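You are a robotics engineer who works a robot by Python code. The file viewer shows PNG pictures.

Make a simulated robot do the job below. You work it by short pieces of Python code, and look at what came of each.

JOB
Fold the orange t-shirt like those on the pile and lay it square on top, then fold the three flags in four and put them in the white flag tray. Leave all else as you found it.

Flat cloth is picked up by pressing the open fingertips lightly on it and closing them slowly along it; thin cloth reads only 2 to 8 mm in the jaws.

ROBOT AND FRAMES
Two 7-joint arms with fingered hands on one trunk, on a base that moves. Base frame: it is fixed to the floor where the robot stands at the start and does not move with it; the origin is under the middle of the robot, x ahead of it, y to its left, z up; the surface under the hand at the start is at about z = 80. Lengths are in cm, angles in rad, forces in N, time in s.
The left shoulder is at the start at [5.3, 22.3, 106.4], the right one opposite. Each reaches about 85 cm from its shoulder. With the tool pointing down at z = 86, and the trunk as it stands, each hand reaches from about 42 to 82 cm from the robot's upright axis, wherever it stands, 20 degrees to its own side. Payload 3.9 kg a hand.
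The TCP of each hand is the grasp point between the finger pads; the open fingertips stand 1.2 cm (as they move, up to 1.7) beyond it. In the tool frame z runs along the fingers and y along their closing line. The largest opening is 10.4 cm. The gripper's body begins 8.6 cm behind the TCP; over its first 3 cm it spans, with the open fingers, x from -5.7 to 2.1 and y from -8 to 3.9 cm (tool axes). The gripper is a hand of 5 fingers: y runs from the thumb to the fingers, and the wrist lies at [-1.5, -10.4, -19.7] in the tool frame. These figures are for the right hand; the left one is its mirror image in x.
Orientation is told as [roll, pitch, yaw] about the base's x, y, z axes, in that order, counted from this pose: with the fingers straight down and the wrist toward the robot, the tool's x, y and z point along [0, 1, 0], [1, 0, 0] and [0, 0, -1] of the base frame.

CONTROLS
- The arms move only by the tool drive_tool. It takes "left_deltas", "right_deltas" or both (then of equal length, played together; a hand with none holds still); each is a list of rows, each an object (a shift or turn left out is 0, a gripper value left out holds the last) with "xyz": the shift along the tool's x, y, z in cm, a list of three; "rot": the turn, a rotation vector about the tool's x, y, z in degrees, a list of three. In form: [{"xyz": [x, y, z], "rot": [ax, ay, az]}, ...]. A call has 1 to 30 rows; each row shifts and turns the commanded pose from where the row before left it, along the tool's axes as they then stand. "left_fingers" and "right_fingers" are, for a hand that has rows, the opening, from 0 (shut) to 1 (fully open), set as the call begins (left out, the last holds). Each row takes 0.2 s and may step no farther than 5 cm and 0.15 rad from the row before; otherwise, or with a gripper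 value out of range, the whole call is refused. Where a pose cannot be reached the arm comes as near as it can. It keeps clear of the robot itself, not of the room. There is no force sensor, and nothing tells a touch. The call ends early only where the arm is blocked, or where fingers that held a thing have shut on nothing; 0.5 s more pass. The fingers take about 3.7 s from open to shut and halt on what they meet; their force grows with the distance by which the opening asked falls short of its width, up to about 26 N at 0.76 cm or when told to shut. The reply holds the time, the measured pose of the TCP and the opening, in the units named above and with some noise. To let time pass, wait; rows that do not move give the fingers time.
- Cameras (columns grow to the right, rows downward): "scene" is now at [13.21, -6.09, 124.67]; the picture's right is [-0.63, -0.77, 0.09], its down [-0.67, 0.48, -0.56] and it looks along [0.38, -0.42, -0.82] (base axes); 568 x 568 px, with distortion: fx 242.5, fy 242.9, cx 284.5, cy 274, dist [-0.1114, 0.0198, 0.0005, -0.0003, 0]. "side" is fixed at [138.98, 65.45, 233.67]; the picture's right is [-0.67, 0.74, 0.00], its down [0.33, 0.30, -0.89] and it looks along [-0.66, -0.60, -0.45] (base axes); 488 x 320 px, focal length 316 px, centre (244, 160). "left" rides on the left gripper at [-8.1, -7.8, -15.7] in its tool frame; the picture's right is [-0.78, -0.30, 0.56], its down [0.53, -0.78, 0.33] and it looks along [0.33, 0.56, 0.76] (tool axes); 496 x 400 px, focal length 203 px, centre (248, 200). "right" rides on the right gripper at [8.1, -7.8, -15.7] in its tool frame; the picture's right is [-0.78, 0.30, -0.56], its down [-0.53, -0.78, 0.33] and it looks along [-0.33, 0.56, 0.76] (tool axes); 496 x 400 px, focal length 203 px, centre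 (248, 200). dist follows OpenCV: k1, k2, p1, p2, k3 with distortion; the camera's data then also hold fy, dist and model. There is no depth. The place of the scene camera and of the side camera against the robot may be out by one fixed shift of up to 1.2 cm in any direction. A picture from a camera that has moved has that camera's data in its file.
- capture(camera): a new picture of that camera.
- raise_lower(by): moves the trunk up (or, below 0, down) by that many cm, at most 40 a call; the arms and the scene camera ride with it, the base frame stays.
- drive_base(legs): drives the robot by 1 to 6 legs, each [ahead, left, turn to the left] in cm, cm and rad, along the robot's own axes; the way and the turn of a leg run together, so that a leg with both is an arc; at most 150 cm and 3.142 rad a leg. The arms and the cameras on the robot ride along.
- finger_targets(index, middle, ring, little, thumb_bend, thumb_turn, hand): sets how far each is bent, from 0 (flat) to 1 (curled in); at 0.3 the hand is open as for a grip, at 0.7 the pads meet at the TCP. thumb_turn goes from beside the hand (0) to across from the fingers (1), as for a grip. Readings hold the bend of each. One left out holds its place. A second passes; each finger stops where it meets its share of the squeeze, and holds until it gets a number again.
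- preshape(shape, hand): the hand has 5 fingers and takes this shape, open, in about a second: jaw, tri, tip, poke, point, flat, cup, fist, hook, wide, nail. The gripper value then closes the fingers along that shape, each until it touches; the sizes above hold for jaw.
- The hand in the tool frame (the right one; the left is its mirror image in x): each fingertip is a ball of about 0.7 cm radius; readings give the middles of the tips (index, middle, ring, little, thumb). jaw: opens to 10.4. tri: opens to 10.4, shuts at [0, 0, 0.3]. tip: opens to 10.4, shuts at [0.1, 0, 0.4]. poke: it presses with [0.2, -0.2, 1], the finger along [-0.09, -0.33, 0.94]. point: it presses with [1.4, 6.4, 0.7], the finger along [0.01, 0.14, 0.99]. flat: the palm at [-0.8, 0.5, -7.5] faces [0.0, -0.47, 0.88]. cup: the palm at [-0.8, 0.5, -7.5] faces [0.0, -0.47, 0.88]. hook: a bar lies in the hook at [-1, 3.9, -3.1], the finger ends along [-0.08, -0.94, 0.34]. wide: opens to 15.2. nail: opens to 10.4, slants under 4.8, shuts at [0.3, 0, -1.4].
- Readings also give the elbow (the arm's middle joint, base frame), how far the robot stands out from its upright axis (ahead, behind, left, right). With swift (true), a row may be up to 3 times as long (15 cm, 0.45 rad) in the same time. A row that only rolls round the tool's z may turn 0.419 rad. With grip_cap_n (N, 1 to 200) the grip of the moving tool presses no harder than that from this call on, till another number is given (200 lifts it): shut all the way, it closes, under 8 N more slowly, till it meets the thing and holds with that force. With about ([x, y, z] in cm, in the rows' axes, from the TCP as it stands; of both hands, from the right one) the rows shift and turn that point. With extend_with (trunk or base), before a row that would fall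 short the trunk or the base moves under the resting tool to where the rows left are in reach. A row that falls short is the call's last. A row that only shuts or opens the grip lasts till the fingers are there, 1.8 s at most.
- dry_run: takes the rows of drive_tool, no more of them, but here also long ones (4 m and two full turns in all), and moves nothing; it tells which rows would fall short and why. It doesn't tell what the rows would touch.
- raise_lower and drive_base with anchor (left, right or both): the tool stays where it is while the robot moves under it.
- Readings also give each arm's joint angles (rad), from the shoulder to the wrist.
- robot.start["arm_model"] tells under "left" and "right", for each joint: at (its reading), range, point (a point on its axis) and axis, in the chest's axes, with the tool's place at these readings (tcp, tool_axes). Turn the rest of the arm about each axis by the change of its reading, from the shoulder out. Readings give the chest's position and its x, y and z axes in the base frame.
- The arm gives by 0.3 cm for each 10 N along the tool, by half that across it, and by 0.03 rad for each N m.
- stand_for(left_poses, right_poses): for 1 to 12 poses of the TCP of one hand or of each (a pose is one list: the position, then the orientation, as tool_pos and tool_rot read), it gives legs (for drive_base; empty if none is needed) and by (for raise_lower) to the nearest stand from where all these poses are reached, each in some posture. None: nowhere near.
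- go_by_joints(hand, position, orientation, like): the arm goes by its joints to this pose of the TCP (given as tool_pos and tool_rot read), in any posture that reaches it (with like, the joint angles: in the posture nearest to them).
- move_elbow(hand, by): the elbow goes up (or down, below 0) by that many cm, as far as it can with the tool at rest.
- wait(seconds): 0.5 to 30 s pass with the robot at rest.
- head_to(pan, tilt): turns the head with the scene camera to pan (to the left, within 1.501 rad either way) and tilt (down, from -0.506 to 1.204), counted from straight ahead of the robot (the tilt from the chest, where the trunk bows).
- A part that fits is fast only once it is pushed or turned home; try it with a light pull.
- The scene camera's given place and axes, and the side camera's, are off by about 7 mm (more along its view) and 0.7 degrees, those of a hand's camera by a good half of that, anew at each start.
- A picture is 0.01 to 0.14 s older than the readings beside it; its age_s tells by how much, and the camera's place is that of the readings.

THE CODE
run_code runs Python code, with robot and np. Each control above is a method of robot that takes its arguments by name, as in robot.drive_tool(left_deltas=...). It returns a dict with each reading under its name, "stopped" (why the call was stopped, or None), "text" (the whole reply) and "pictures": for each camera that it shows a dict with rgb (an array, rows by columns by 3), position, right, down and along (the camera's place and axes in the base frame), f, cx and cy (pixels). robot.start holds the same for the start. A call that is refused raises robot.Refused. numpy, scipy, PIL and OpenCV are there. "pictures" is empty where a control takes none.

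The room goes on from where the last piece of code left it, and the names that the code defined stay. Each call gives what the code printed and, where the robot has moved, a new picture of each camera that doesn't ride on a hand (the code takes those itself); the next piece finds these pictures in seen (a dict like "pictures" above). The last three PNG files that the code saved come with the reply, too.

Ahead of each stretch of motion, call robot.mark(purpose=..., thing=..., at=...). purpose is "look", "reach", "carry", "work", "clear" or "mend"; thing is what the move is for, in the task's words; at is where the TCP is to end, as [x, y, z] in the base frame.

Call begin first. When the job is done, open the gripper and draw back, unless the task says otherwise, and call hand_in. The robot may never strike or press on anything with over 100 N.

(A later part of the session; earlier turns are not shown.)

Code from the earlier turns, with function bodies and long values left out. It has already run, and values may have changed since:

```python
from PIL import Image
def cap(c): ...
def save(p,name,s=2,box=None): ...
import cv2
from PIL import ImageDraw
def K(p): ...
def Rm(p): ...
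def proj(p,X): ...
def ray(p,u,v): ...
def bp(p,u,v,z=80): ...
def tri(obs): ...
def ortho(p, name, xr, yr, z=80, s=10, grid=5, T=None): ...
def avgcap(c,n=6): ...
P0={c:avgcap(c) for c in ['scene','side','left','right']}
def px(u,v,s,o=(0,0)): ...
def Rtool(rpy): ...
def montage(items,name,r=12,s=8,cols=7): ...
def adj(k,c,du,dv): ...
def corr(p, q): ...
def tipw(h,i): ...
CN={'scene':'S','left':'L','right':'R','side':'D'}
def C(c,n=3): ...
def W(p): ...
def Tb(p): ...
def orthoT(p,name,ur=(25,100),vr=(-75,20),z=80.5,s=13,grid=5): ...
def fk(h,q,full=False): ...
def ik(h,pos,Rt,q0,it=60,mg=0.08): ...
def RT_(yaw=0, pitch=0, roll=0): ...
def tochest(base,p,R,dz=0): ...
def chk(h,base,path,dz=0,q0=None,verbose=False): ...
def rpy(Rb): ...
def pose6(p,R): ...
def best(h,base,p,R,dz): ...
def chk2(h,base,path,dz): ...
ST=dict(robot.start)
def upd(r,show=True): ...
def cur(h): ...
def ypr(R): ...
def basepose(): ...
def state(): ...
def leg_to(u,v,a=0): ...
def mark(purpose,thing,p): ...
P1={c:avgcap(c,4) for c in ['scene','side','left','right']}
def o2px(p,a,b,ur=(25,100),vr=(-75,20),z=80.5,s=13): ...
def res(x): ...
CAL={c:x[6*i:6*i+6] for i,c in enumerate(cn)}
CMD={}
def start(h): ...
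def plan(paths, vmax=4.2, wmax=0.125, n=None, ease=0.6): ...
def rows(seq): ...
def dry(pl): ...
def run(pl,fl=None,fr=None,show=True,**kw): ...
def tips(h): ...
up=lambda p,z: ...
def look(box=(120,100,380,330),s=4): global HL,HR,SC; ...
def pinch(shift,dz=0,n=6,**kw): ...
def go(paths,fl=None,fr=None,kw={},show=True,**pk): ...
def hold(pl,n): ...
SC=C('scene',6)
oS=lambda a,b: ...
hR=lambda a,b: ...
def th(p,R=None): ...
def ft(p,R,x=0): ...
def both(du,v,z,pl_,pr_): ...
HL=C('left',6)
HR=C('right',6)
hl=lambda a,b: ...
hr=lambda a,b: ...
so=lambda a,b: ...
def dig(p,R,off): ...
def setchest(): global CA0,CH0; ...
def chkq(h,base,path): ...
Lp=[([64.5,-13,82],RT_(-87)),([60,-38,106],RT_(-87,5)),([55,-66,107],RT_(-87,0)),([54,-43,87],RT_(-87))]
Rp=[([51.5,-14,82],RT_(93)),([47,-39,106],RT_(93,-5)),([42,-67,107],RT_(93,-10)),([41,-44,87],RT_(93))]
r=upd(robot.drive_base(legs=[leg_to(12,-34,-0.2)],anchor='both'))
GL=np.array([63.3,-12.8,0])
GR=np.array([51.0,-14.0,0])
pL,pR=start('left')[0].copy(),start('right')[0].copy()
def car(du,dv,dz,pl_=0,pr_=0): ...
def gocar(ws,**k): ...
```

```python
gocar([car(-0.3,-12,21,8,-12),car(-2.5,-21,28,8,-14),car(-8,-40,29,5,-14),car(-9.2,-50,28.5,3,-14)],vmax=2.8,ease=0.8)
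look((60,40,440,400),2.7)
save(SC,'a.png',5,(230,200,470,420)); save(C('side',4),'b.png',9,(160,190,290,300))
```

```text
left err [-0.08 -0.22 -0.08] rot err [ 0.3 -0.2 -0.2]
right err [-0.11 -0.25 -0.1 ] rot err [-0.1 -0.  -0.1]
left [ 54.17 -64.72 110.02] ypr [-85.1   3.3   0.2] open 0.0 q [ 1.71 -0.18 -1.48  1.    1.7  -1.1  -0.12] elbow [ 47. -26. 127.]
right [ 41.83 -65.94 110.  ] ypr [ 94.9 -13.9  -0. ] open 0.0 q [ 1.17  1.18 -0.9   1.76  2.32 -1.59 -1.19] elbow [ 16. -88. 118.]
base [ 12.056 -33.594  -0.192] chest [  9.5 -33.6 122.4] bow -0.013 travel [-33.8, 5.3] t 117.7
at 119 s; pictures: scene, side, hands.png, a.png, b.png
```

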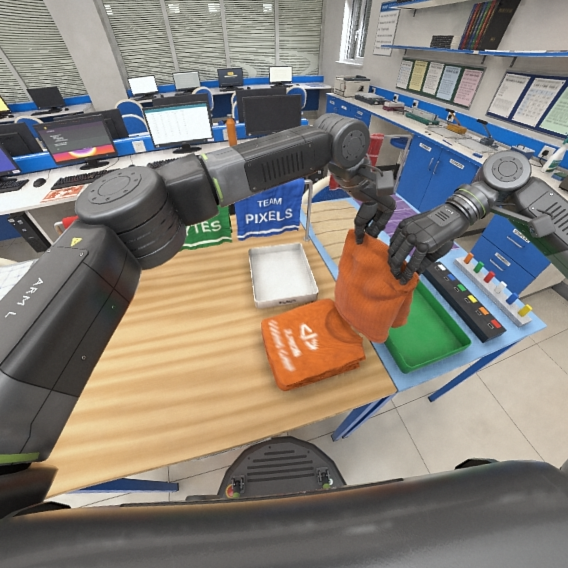

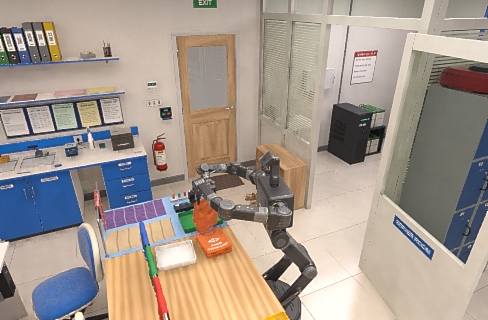

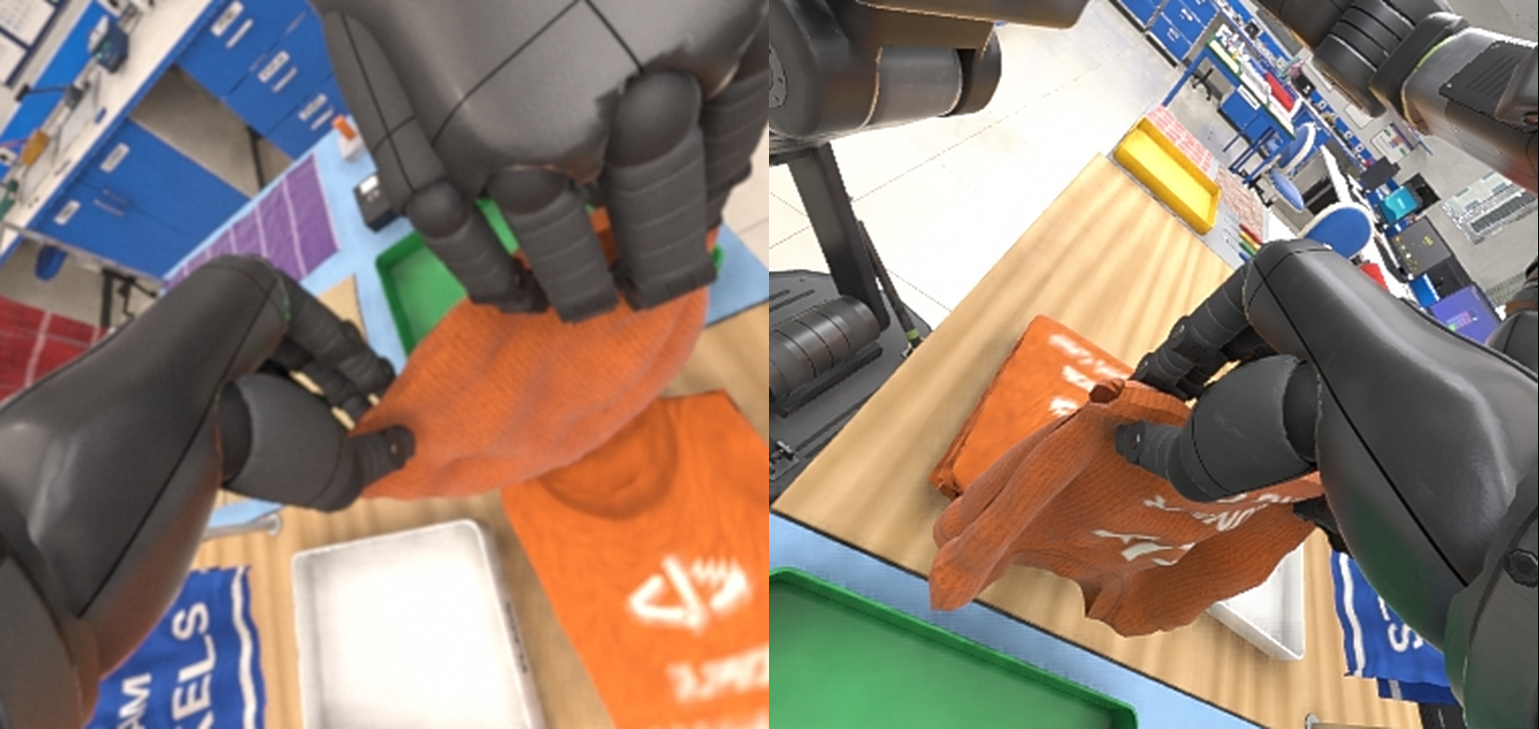

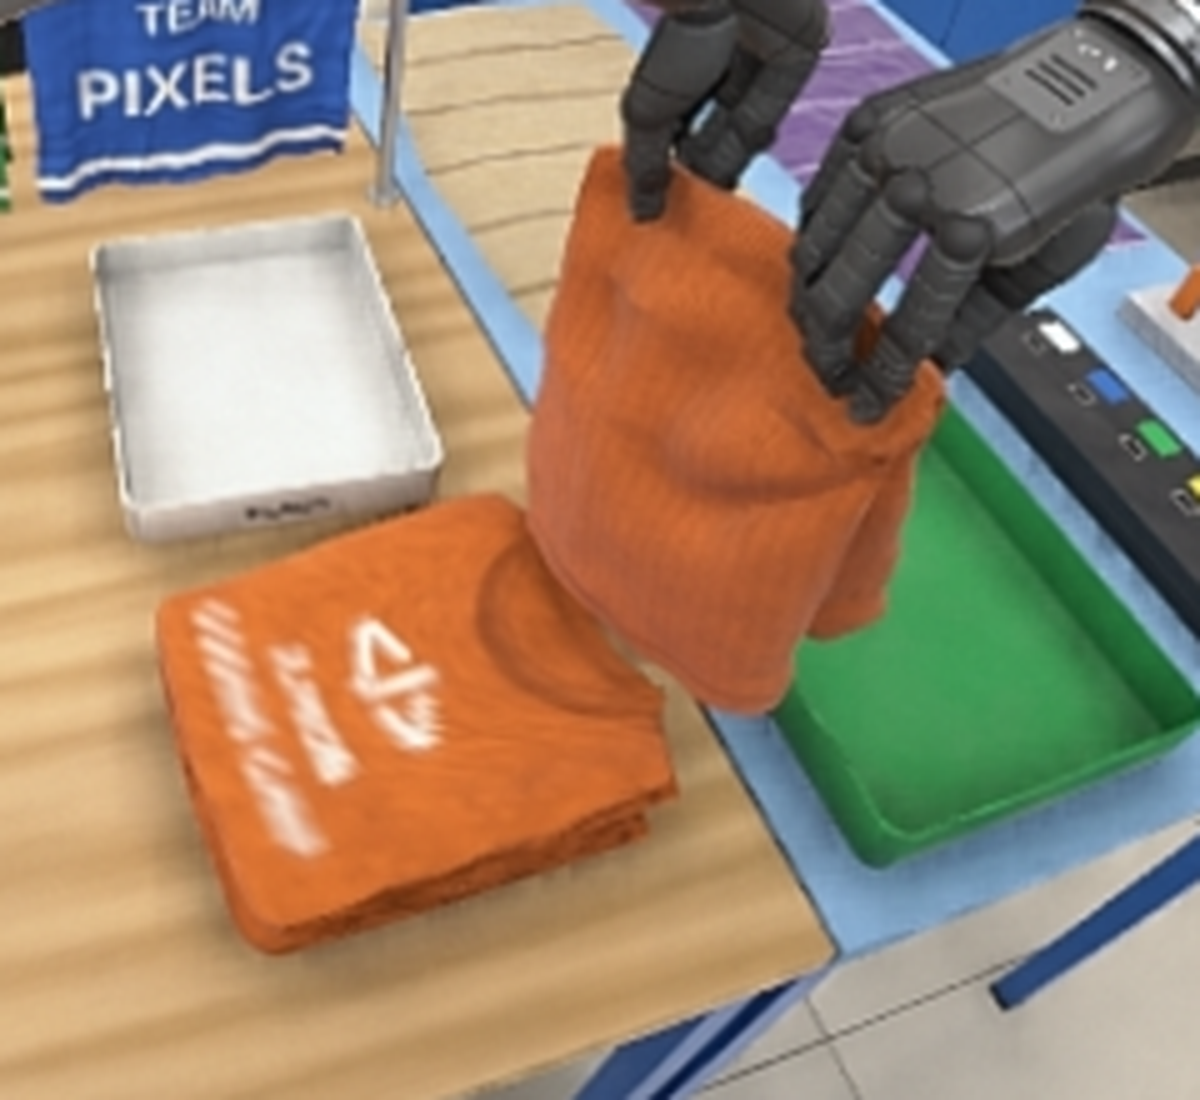

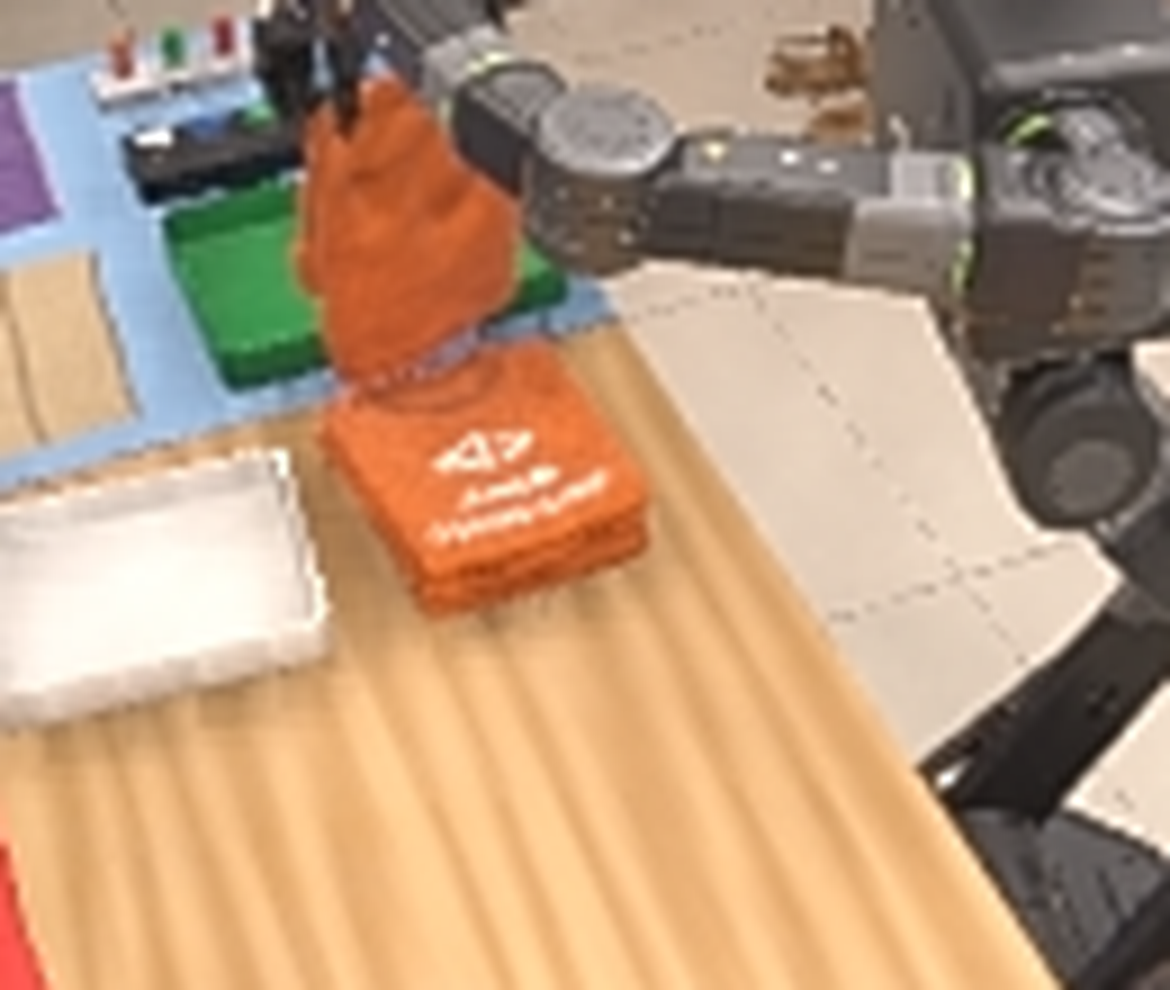

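```python
SD=C('side',4)
sc=lambda a,b:px(a,b,5,(230,200)); sd=lambda a,b:px(a,b,9,(160,190)); hr=lambda a,b:px(a-769,b,769/380,(60,40))
for nm,o in [('hem near',[(SC,*sc(765,712)),(SD,*sd(505,305))]),('hem far',[(SC,*sc(540,545)),(SD,*sd(340,375))]),('hem mid',[(SC,*sc(630,645)),(SD,*sd(425,355))]),('collar near sh',[(SC,*sc(872,620)),(HR,*hr(937,608))])]:
    X,e=tri(o); print(nm,Tb(X).round(1),e)
for nm,a in [('near pt',hr(1000,565)),('far pt',hr(1092,615)),('far sh',hr(1130,634)),('hem near',hr(935,530))]: print(nm,[Tb(bp(HR,*a,z)).round(1)[:2] for z in (87,89,91)])
```

```text
hem near [ 40.2 -68.1  85.8] [0.65, 0.65]
hem far [ 54.8 -62.9  85.6] [1.11, 1.11]
hem mid [ 47.5 -64.9  84.3] [0.48, 0.48]
collar near sh [ 41.5 -72.8  92.1] [0.4, 0.4]
near pt [array([ 45.9, -68. ]), array([ 45.3, -68.5]), array([ 44.6, -69. ])]
far pt [array([ 54.9, -68.3]), array([ 53.8, -68.8]), array([ 52.7, -69.3])]
far sh [array([ 59. , -68.3]), array([ 57.7, -68.8]), array([ 56.4, -69.4])]
hem near [array([ 40.2, -67.8]), array([ 39.9, -68.3]), array([ 39.6, -68.9])]
at 119 s; pictures: none, as the robot has not moved
```

```python
def cv(v,z,pl_,pr_,du=0):
    dv=v+15.1; return car(-10.3-(dv+29.2)*0.052+du,dv,z-81.6,pl_,pr_)
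gocar([cv(-63.3,108.2,3,-13),cv(-59.3,105.2,3,-11),cv(-52,98.5,2,-8)],vmax=1.8)
look((60,40,440,400),2.7)
save(SC,'a.png',5,(230,220,450,420)); save(C('side',4),'b.png',9,(160,190,290,300))
```

```text
left err [-0.11 -0.19 -0.01] rot err [ 0.4  0.1 -0.1]
right err [-0.09 -0.19 -0.02] rot err [ 0.3 -0.1  0. ]
left [ 53.44 -51.58  98.49] ypr [-85.1   2.4  -0.1] open 0.0 q [ 1.53  0.27 -1.62  1.59  1.5  -0.9   0.04] elbow [ 50. -12. 121.]
right [ 41.16 -52.78  98.48] ypr [95.1 -8.3 -0.1] open 0.0 q [ 1.04  0.99 -1.1   2.04  1.94 -1.21 -0.97] elbow [ 21. -85. 113.]
base [ 12.056 -33.594  -0.192] chest [  9.5 -33.5 122.4] bow -0.0128 travel [-33.8, 5.3] t 121.8
at 122 s; pictures: scene, side, hands.png, a.png, b.png
```

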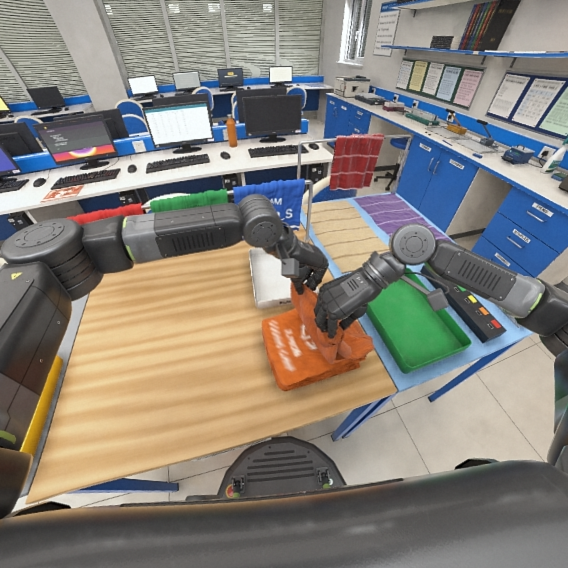

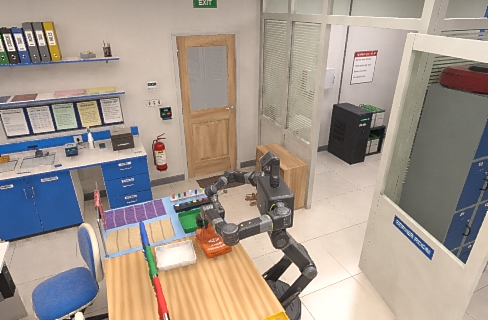

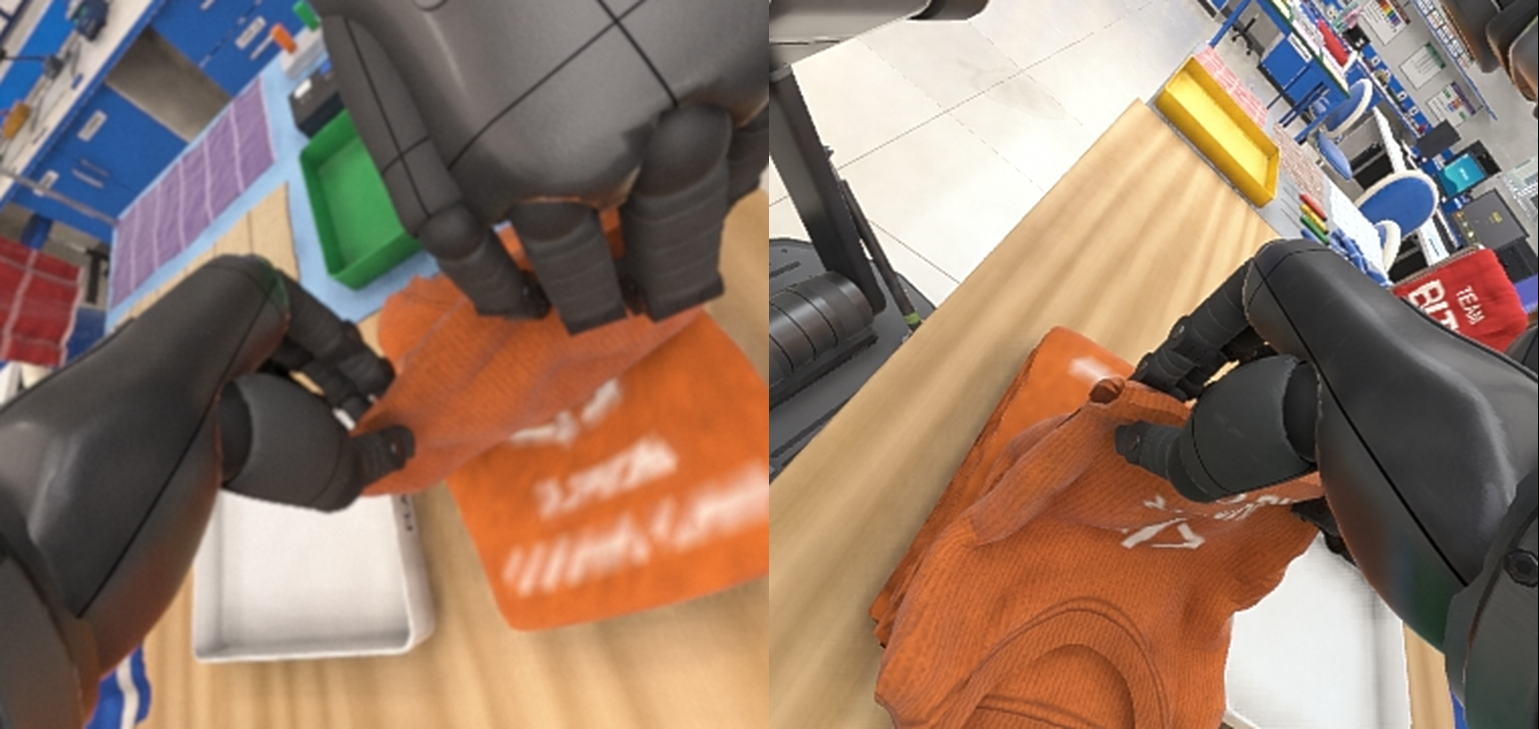

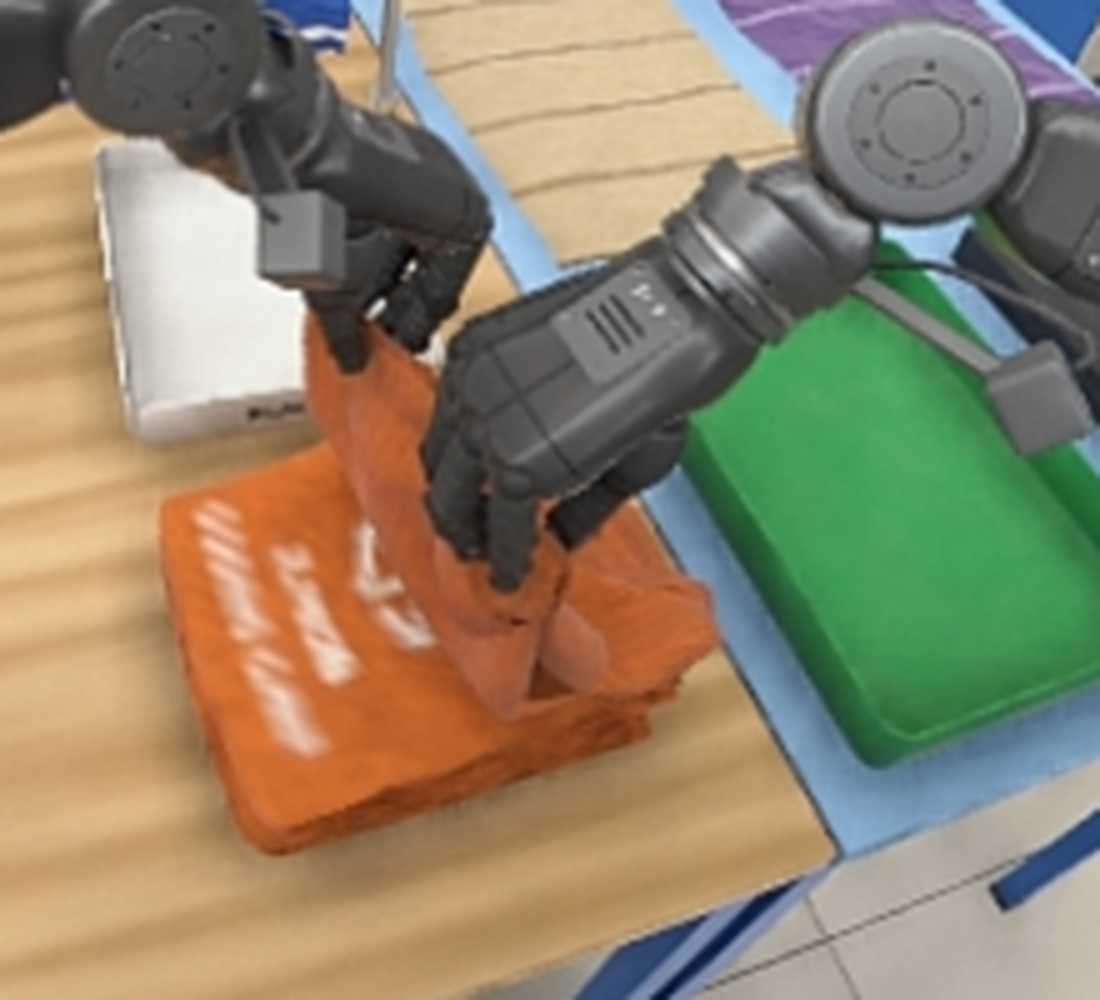

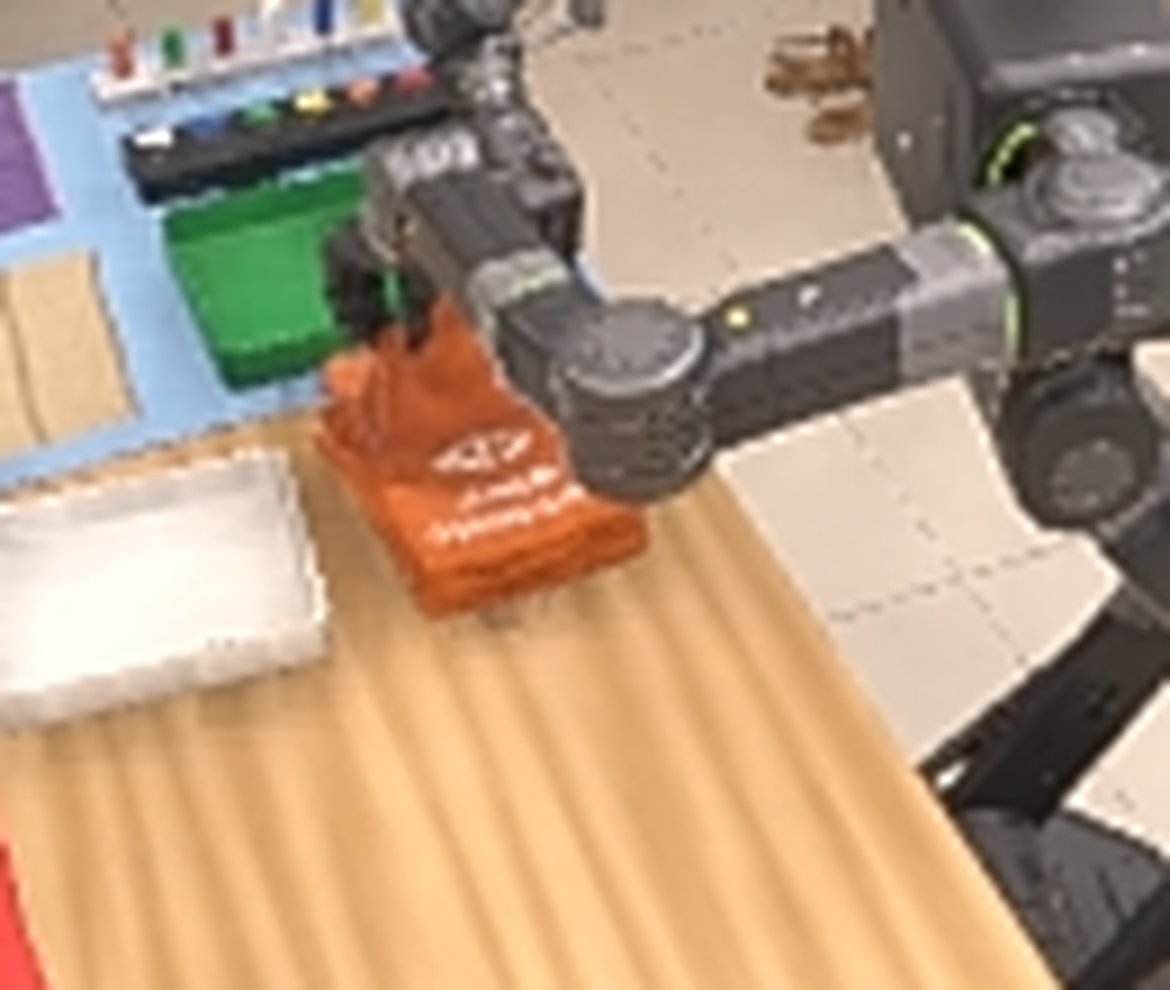

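```python
gocar([cv(-47,93.2,1,-5),cv(-44,89.6,0,-2),cv(-44,87.6,0,0)],vmax=1.6)
look((60,40,440,400),2.7)
save(SC,'a.png',5,(230,220,450,420)); orthoT(C('side',4),'b.png',(30,70),(-72,-30),z=85.3,s=20)
```

```text
left err [-0.01 -0.22 -0.04] rot err [ 0.1  0.2 -0.1]
right err [-0.1  -0.22 -0.  ] rot err [0.3 0.  0.1]
left [ 53.12 -43.61  87.56] ypr [-85.1   0.1  -0.2] open 0.0 q [ 1.34  0.49 -1.73  1.71  1.34 -0.69 -0.04] elbow [ 49.  -4. 115.]
right [ 40.73 -44.82  87.6 ] ypr [95.1 -0.3  0. ] open 0.0 q [ 0.96  0.73 -1.34  2.01  1.5  -1.07 -0.74] elbow [ 26. -80. 108.]
base [ 12.056 -33.594  -0.192] chest [  9.5 -33.3 122.5] bow -0.0124 travel [-33.8, 5.3] t 125.3
at 126 s; pictures: scene, side, hands.png, a.png, b.png
```

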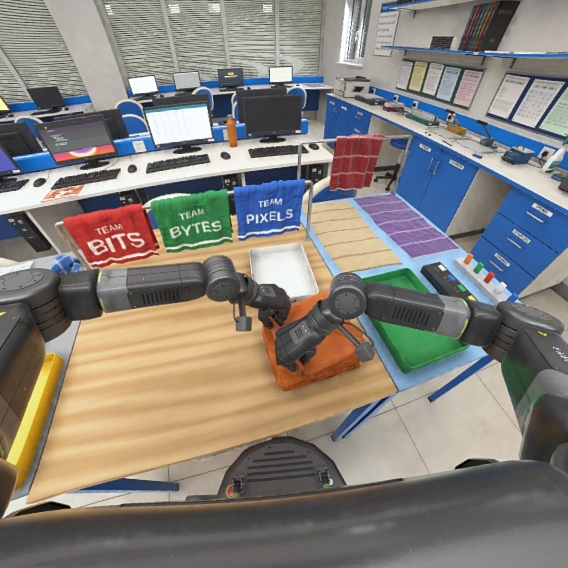

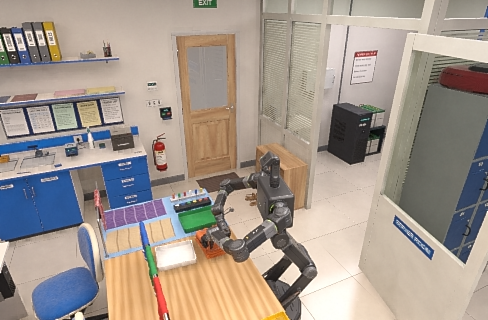

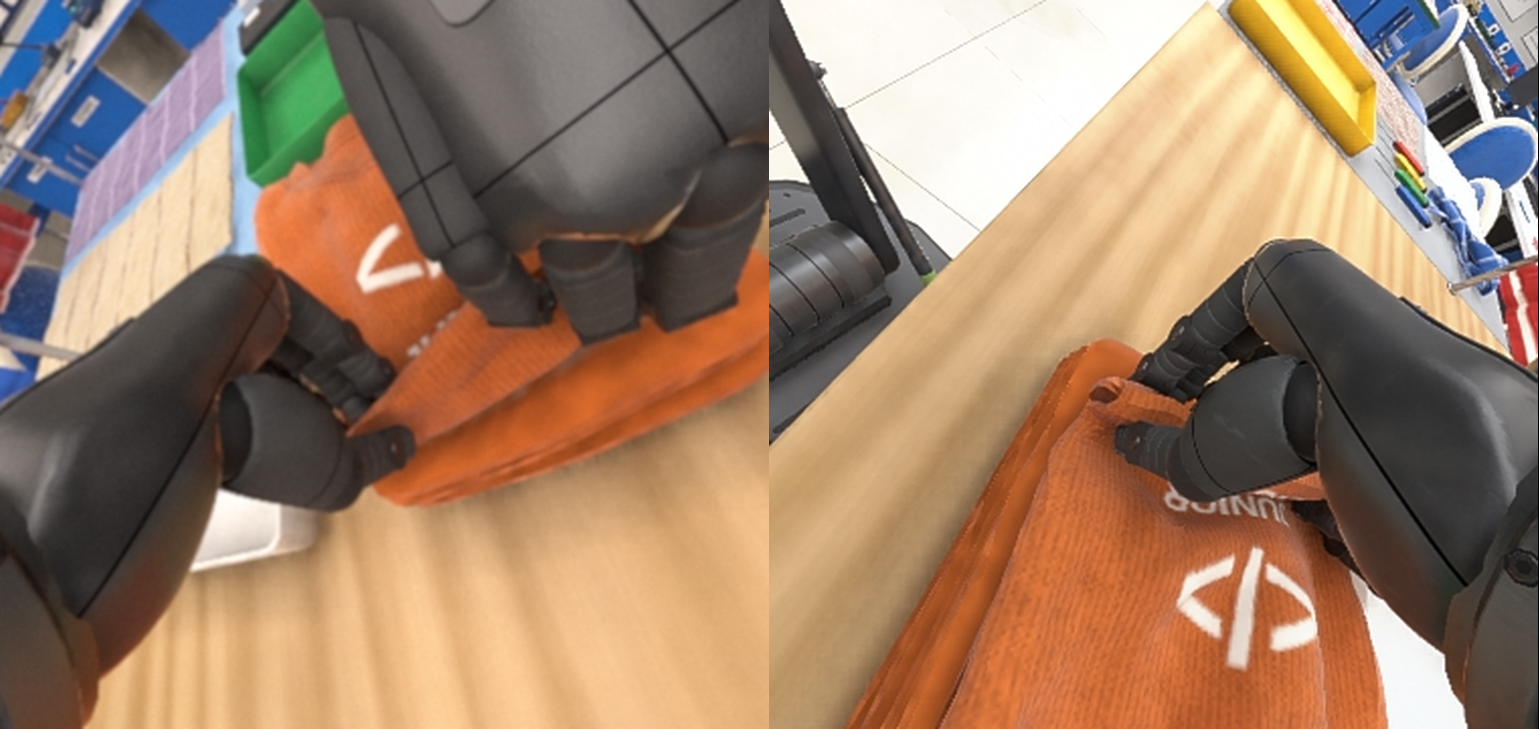

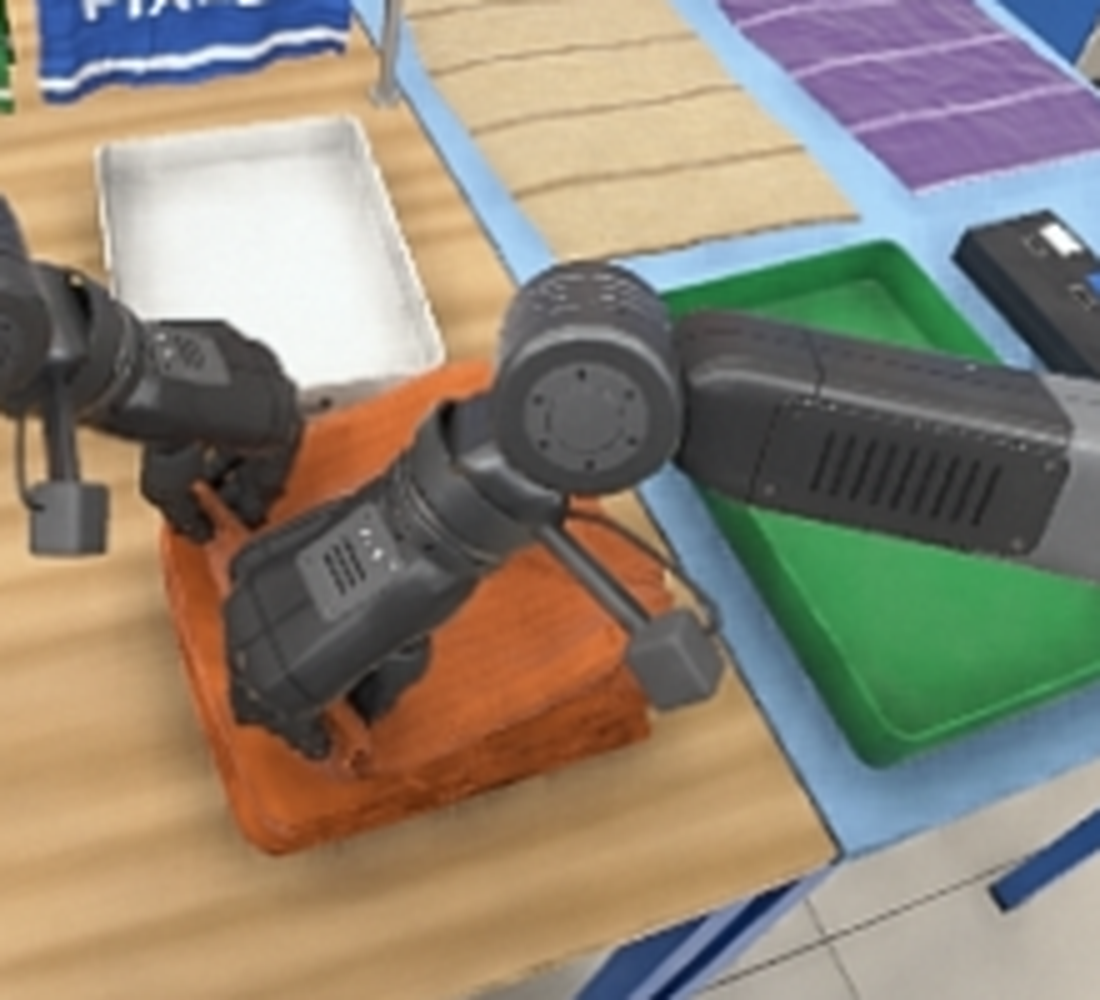

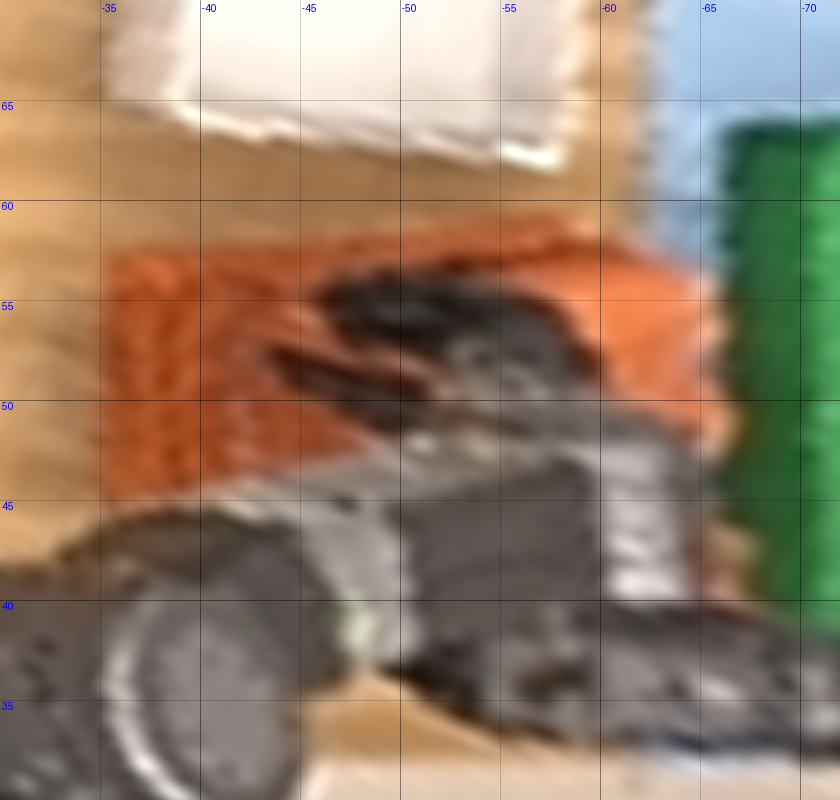

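```python
mark('clear','orange t-shirt',[56,-36,100])
a=[cv(-42.6,87.9,-6,6),cv(-41.3,89,-10,10)]
pl=plan({'left':[w[0] for w in a],'right':[w[1] for w in a]},n=7,ease=0.2)
run(pl,0.45,0.45,show=False)
go({'left':[([54,-39,94],RT_(-80,-8)),([58,-28,103],RT_(-50,-10))],'right':[([41,-44,94],RT_(90,5)),([47,-58,106],RT_(55,-10))]},vmax=3.5)
look((60,40,440,400),2.7)
save(SC,'a.png',6,(240,260,400,410)); orthoT(C('side',4),'b.png',(30,70),(-72,-30),z=85.3,s=20)
```

```text
left err [-0.07 -0.15  0.01] rot err [ 0.3 -0.1  0.1]
right err [-0.11 -0.25 -0.04] rot err [ 0.4 -0.1 -0. ]
left [ 57.93 -28.15 103.01] ypr [-50.   -9.8   0.3] open 4.56 q [ 1.5   1.07 -1.54  2.17  1.1  -0.84  0.59] elbow [ 40.  12. 121.]
right [ 46.89 -58.25 105.96] ypr [ 54.9 -10.4   0.1] open 4.72 q [ 1.1   1.18 -0.97  2.12  1.74 -1.   -0.32] elbow [ 16. -88. 117.]
base [ 12.056 -33.594  -0.192] chest [  9.4 -33.3 122.5] bow -0.0119 travel [-33.8, 5.3] t 130.7
at 131 s; pictures: scene, side, hands.png, a.png, b.png
```

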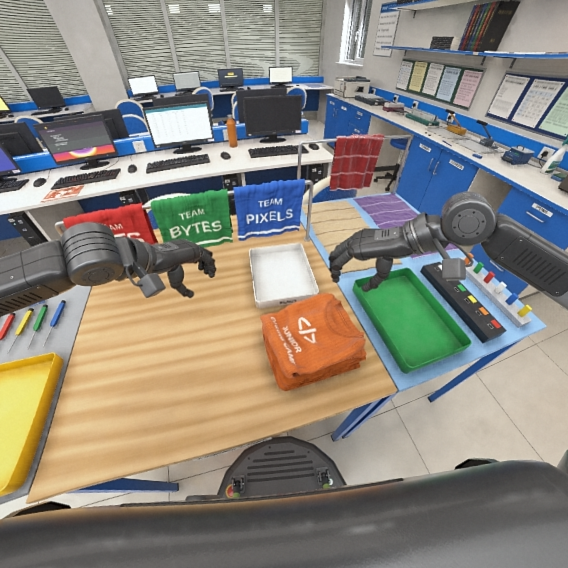

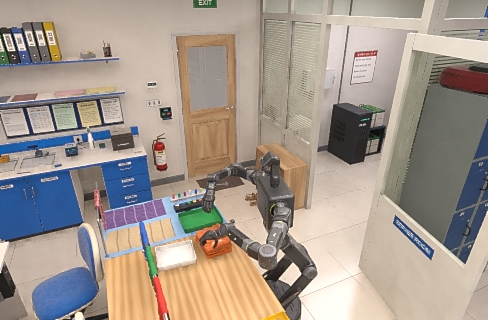

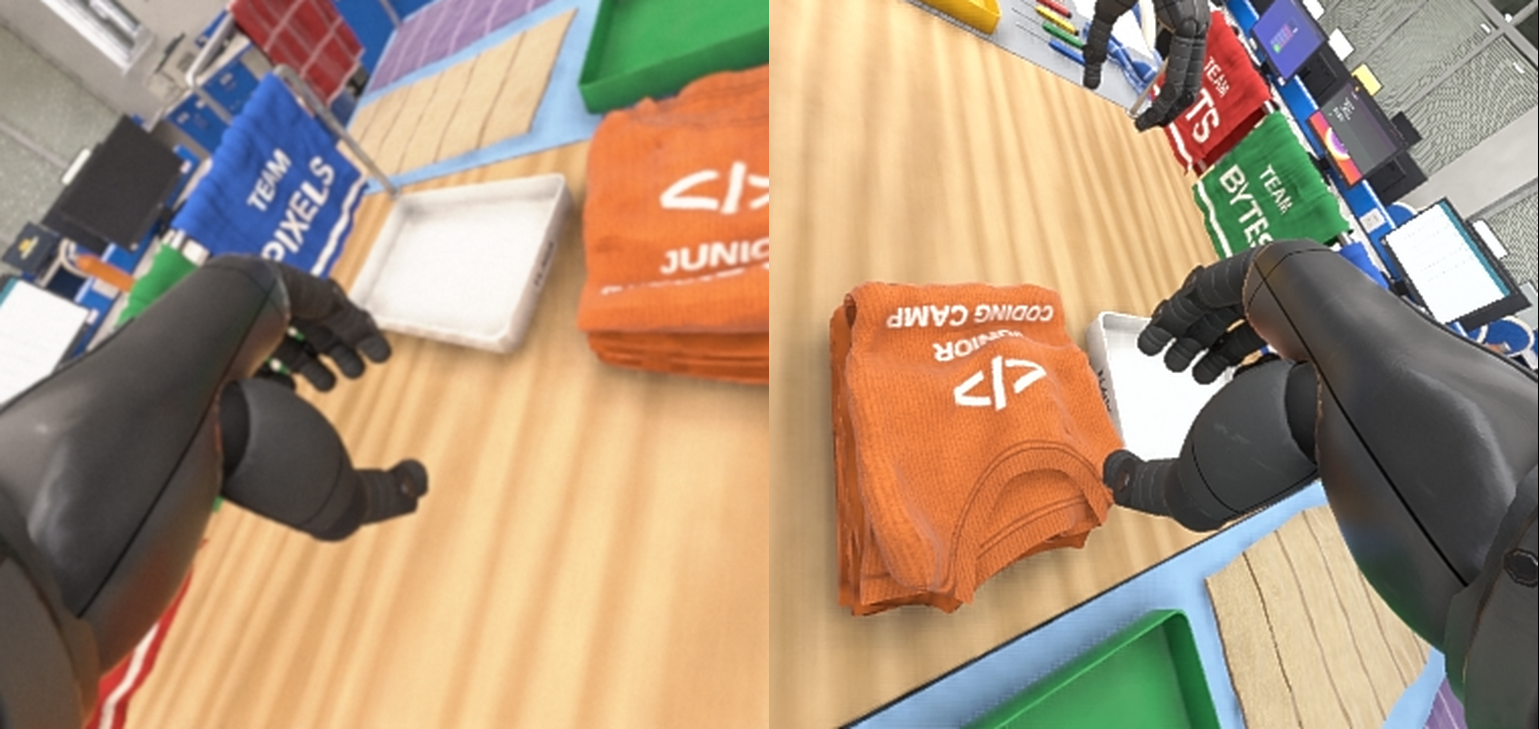

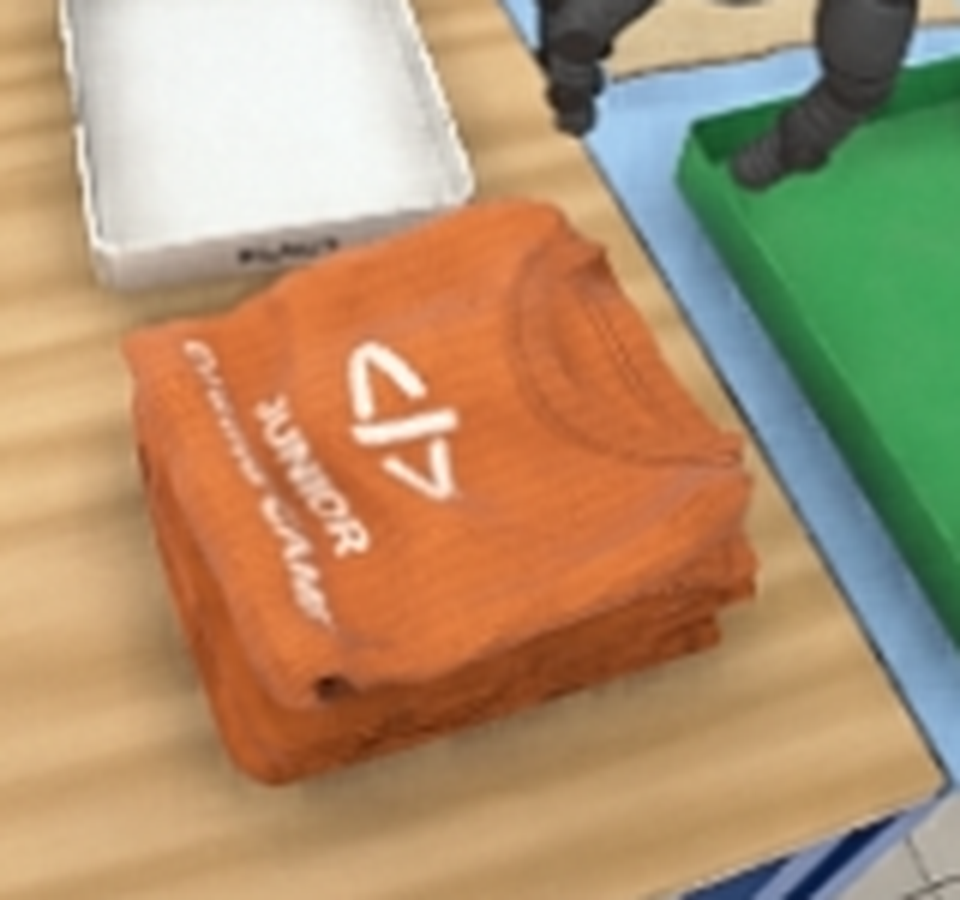

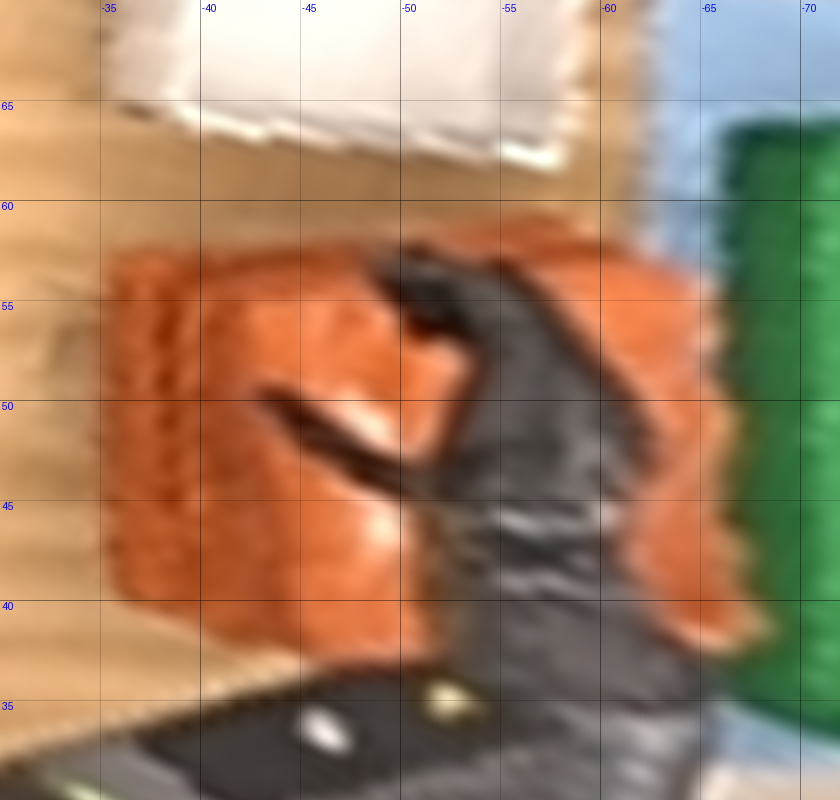

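```python
sc=lambda a,b:px(a,b,6,(240,260))
for nm,o in [('fold far',[(SC,*sc(125,335)),(HR,*hr(1060,292))]),('fold near',[(SC,*sc(310,695)),(HR,*hr(852,288))]),('collar far',[(SC,*sc(603,250)),(HR,*hr(1100,524))]),('collar near',[(SC,*sc(742,440)),(HR,*hr(972,603))]),('slash top',[(SC,*sc(455,420)),(HR,*hr(997,408))]),('slash bot',[(SC,*sc(358,436)),(HR,*hr(1002,357))]),('P',[(SC,*sc(325,612)),(HR,*hr(892,316))])]:
    X,e=tri(o); print(nm,Tb(X).round(1),e)
orthoT(HR,'a.png',(30,70),(-72,-30),z=87.3,s=20)
def front(p,name,u=90.3,vr=(-70,18),zr=(78,112),s=16,grid=2):
    vs=np.arange(vr[1],vr[0],-1/s); zs=np.arange(zr[1],zr[0],-1/s); V,Z=np.meshgrid(vs,zs)
    uv=proj(p,W(np.stack([np.full_like(V,u),V,Z],-1))).astype(np.float32)
    im=Image.fromarray(cv2.remap(p['rgb'],uv[...,0],uv[...,1],cv2.INTER_CUBIC)); d=ImageDraw.Draw(im,'RGBA')
    for z in np.arange(np.ceil(zr[0]/grid)*grid,zr[1],grid): d.line([(0,(zr[1]-z)*s),(im.width,(zr[1]-z)*s)],fill=(0,0,0,110 if z%10==0 else 35)); d.text((2,(zr[1]-z)*s),'%g'%z,fill=(255,0,255,255))
    for v in np.arange(np.ceil(vr[0]/grid)*grid,vr[1],grid):
        d.line([((vr[1]-v)*s,0),((vr[1]-v)*s,im.height)],fill=(0,0,0,110 if v%10==0 else 35))
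        if v%4==0 or s>20: d.text(((vr[1]-v)*s+2,2),'%g'%v,fill=(255,0,255,255))
    if name: im.save(name)
    return im
S1,L1,R1=[corr(P1[c],CAL[CN[c]]) for c in ['scene','left','right']]; S0=corr(P0['scene'],CAL['S']); R0c=corr(P0['right'],CAL['R'])
ims=[front(p,None) for p in (SC,L1,R0c)]
o=Image.new('RGB',(ims[0].width,ims[0].height*3))
for i,m in enumerate(ims): o.paste(m,(0,i*m.height))
o.save('b.png')
print([Tb(p['position']).round(1) for p in (SC,L1,R0c,HL,HR)])
```

```text
fold far [ 56.6 -40.2  87.2] [0.03, 0.03]
fold near [ 38.1 -43.1  89.6] [0.14, 0.14]
collar far [ 55.3 -63.1  86.6] [0.1, 0.1]
collar near [ 44.6 -65.   85.9] [0.01, 0.01]
slash top [ 47.6 -52.5  88.5] [0.17, 0.17]
slash bot [ 48.3 -48.3  88.7] [0.16, 0.16]
P [ 40.9 -44.8  88.9] [0.21, 0.21]
[array([ 19.5, -36.6, 141.7]), array([ 43.5, -31.2, 131.9]), array([ 42.2, -21.5, 106.5]), array([ 45.4, -26. , 116.8]), array([ 34.5, -62.2, 119.6])]
at 131 s; pictures: a.png, b.png
```

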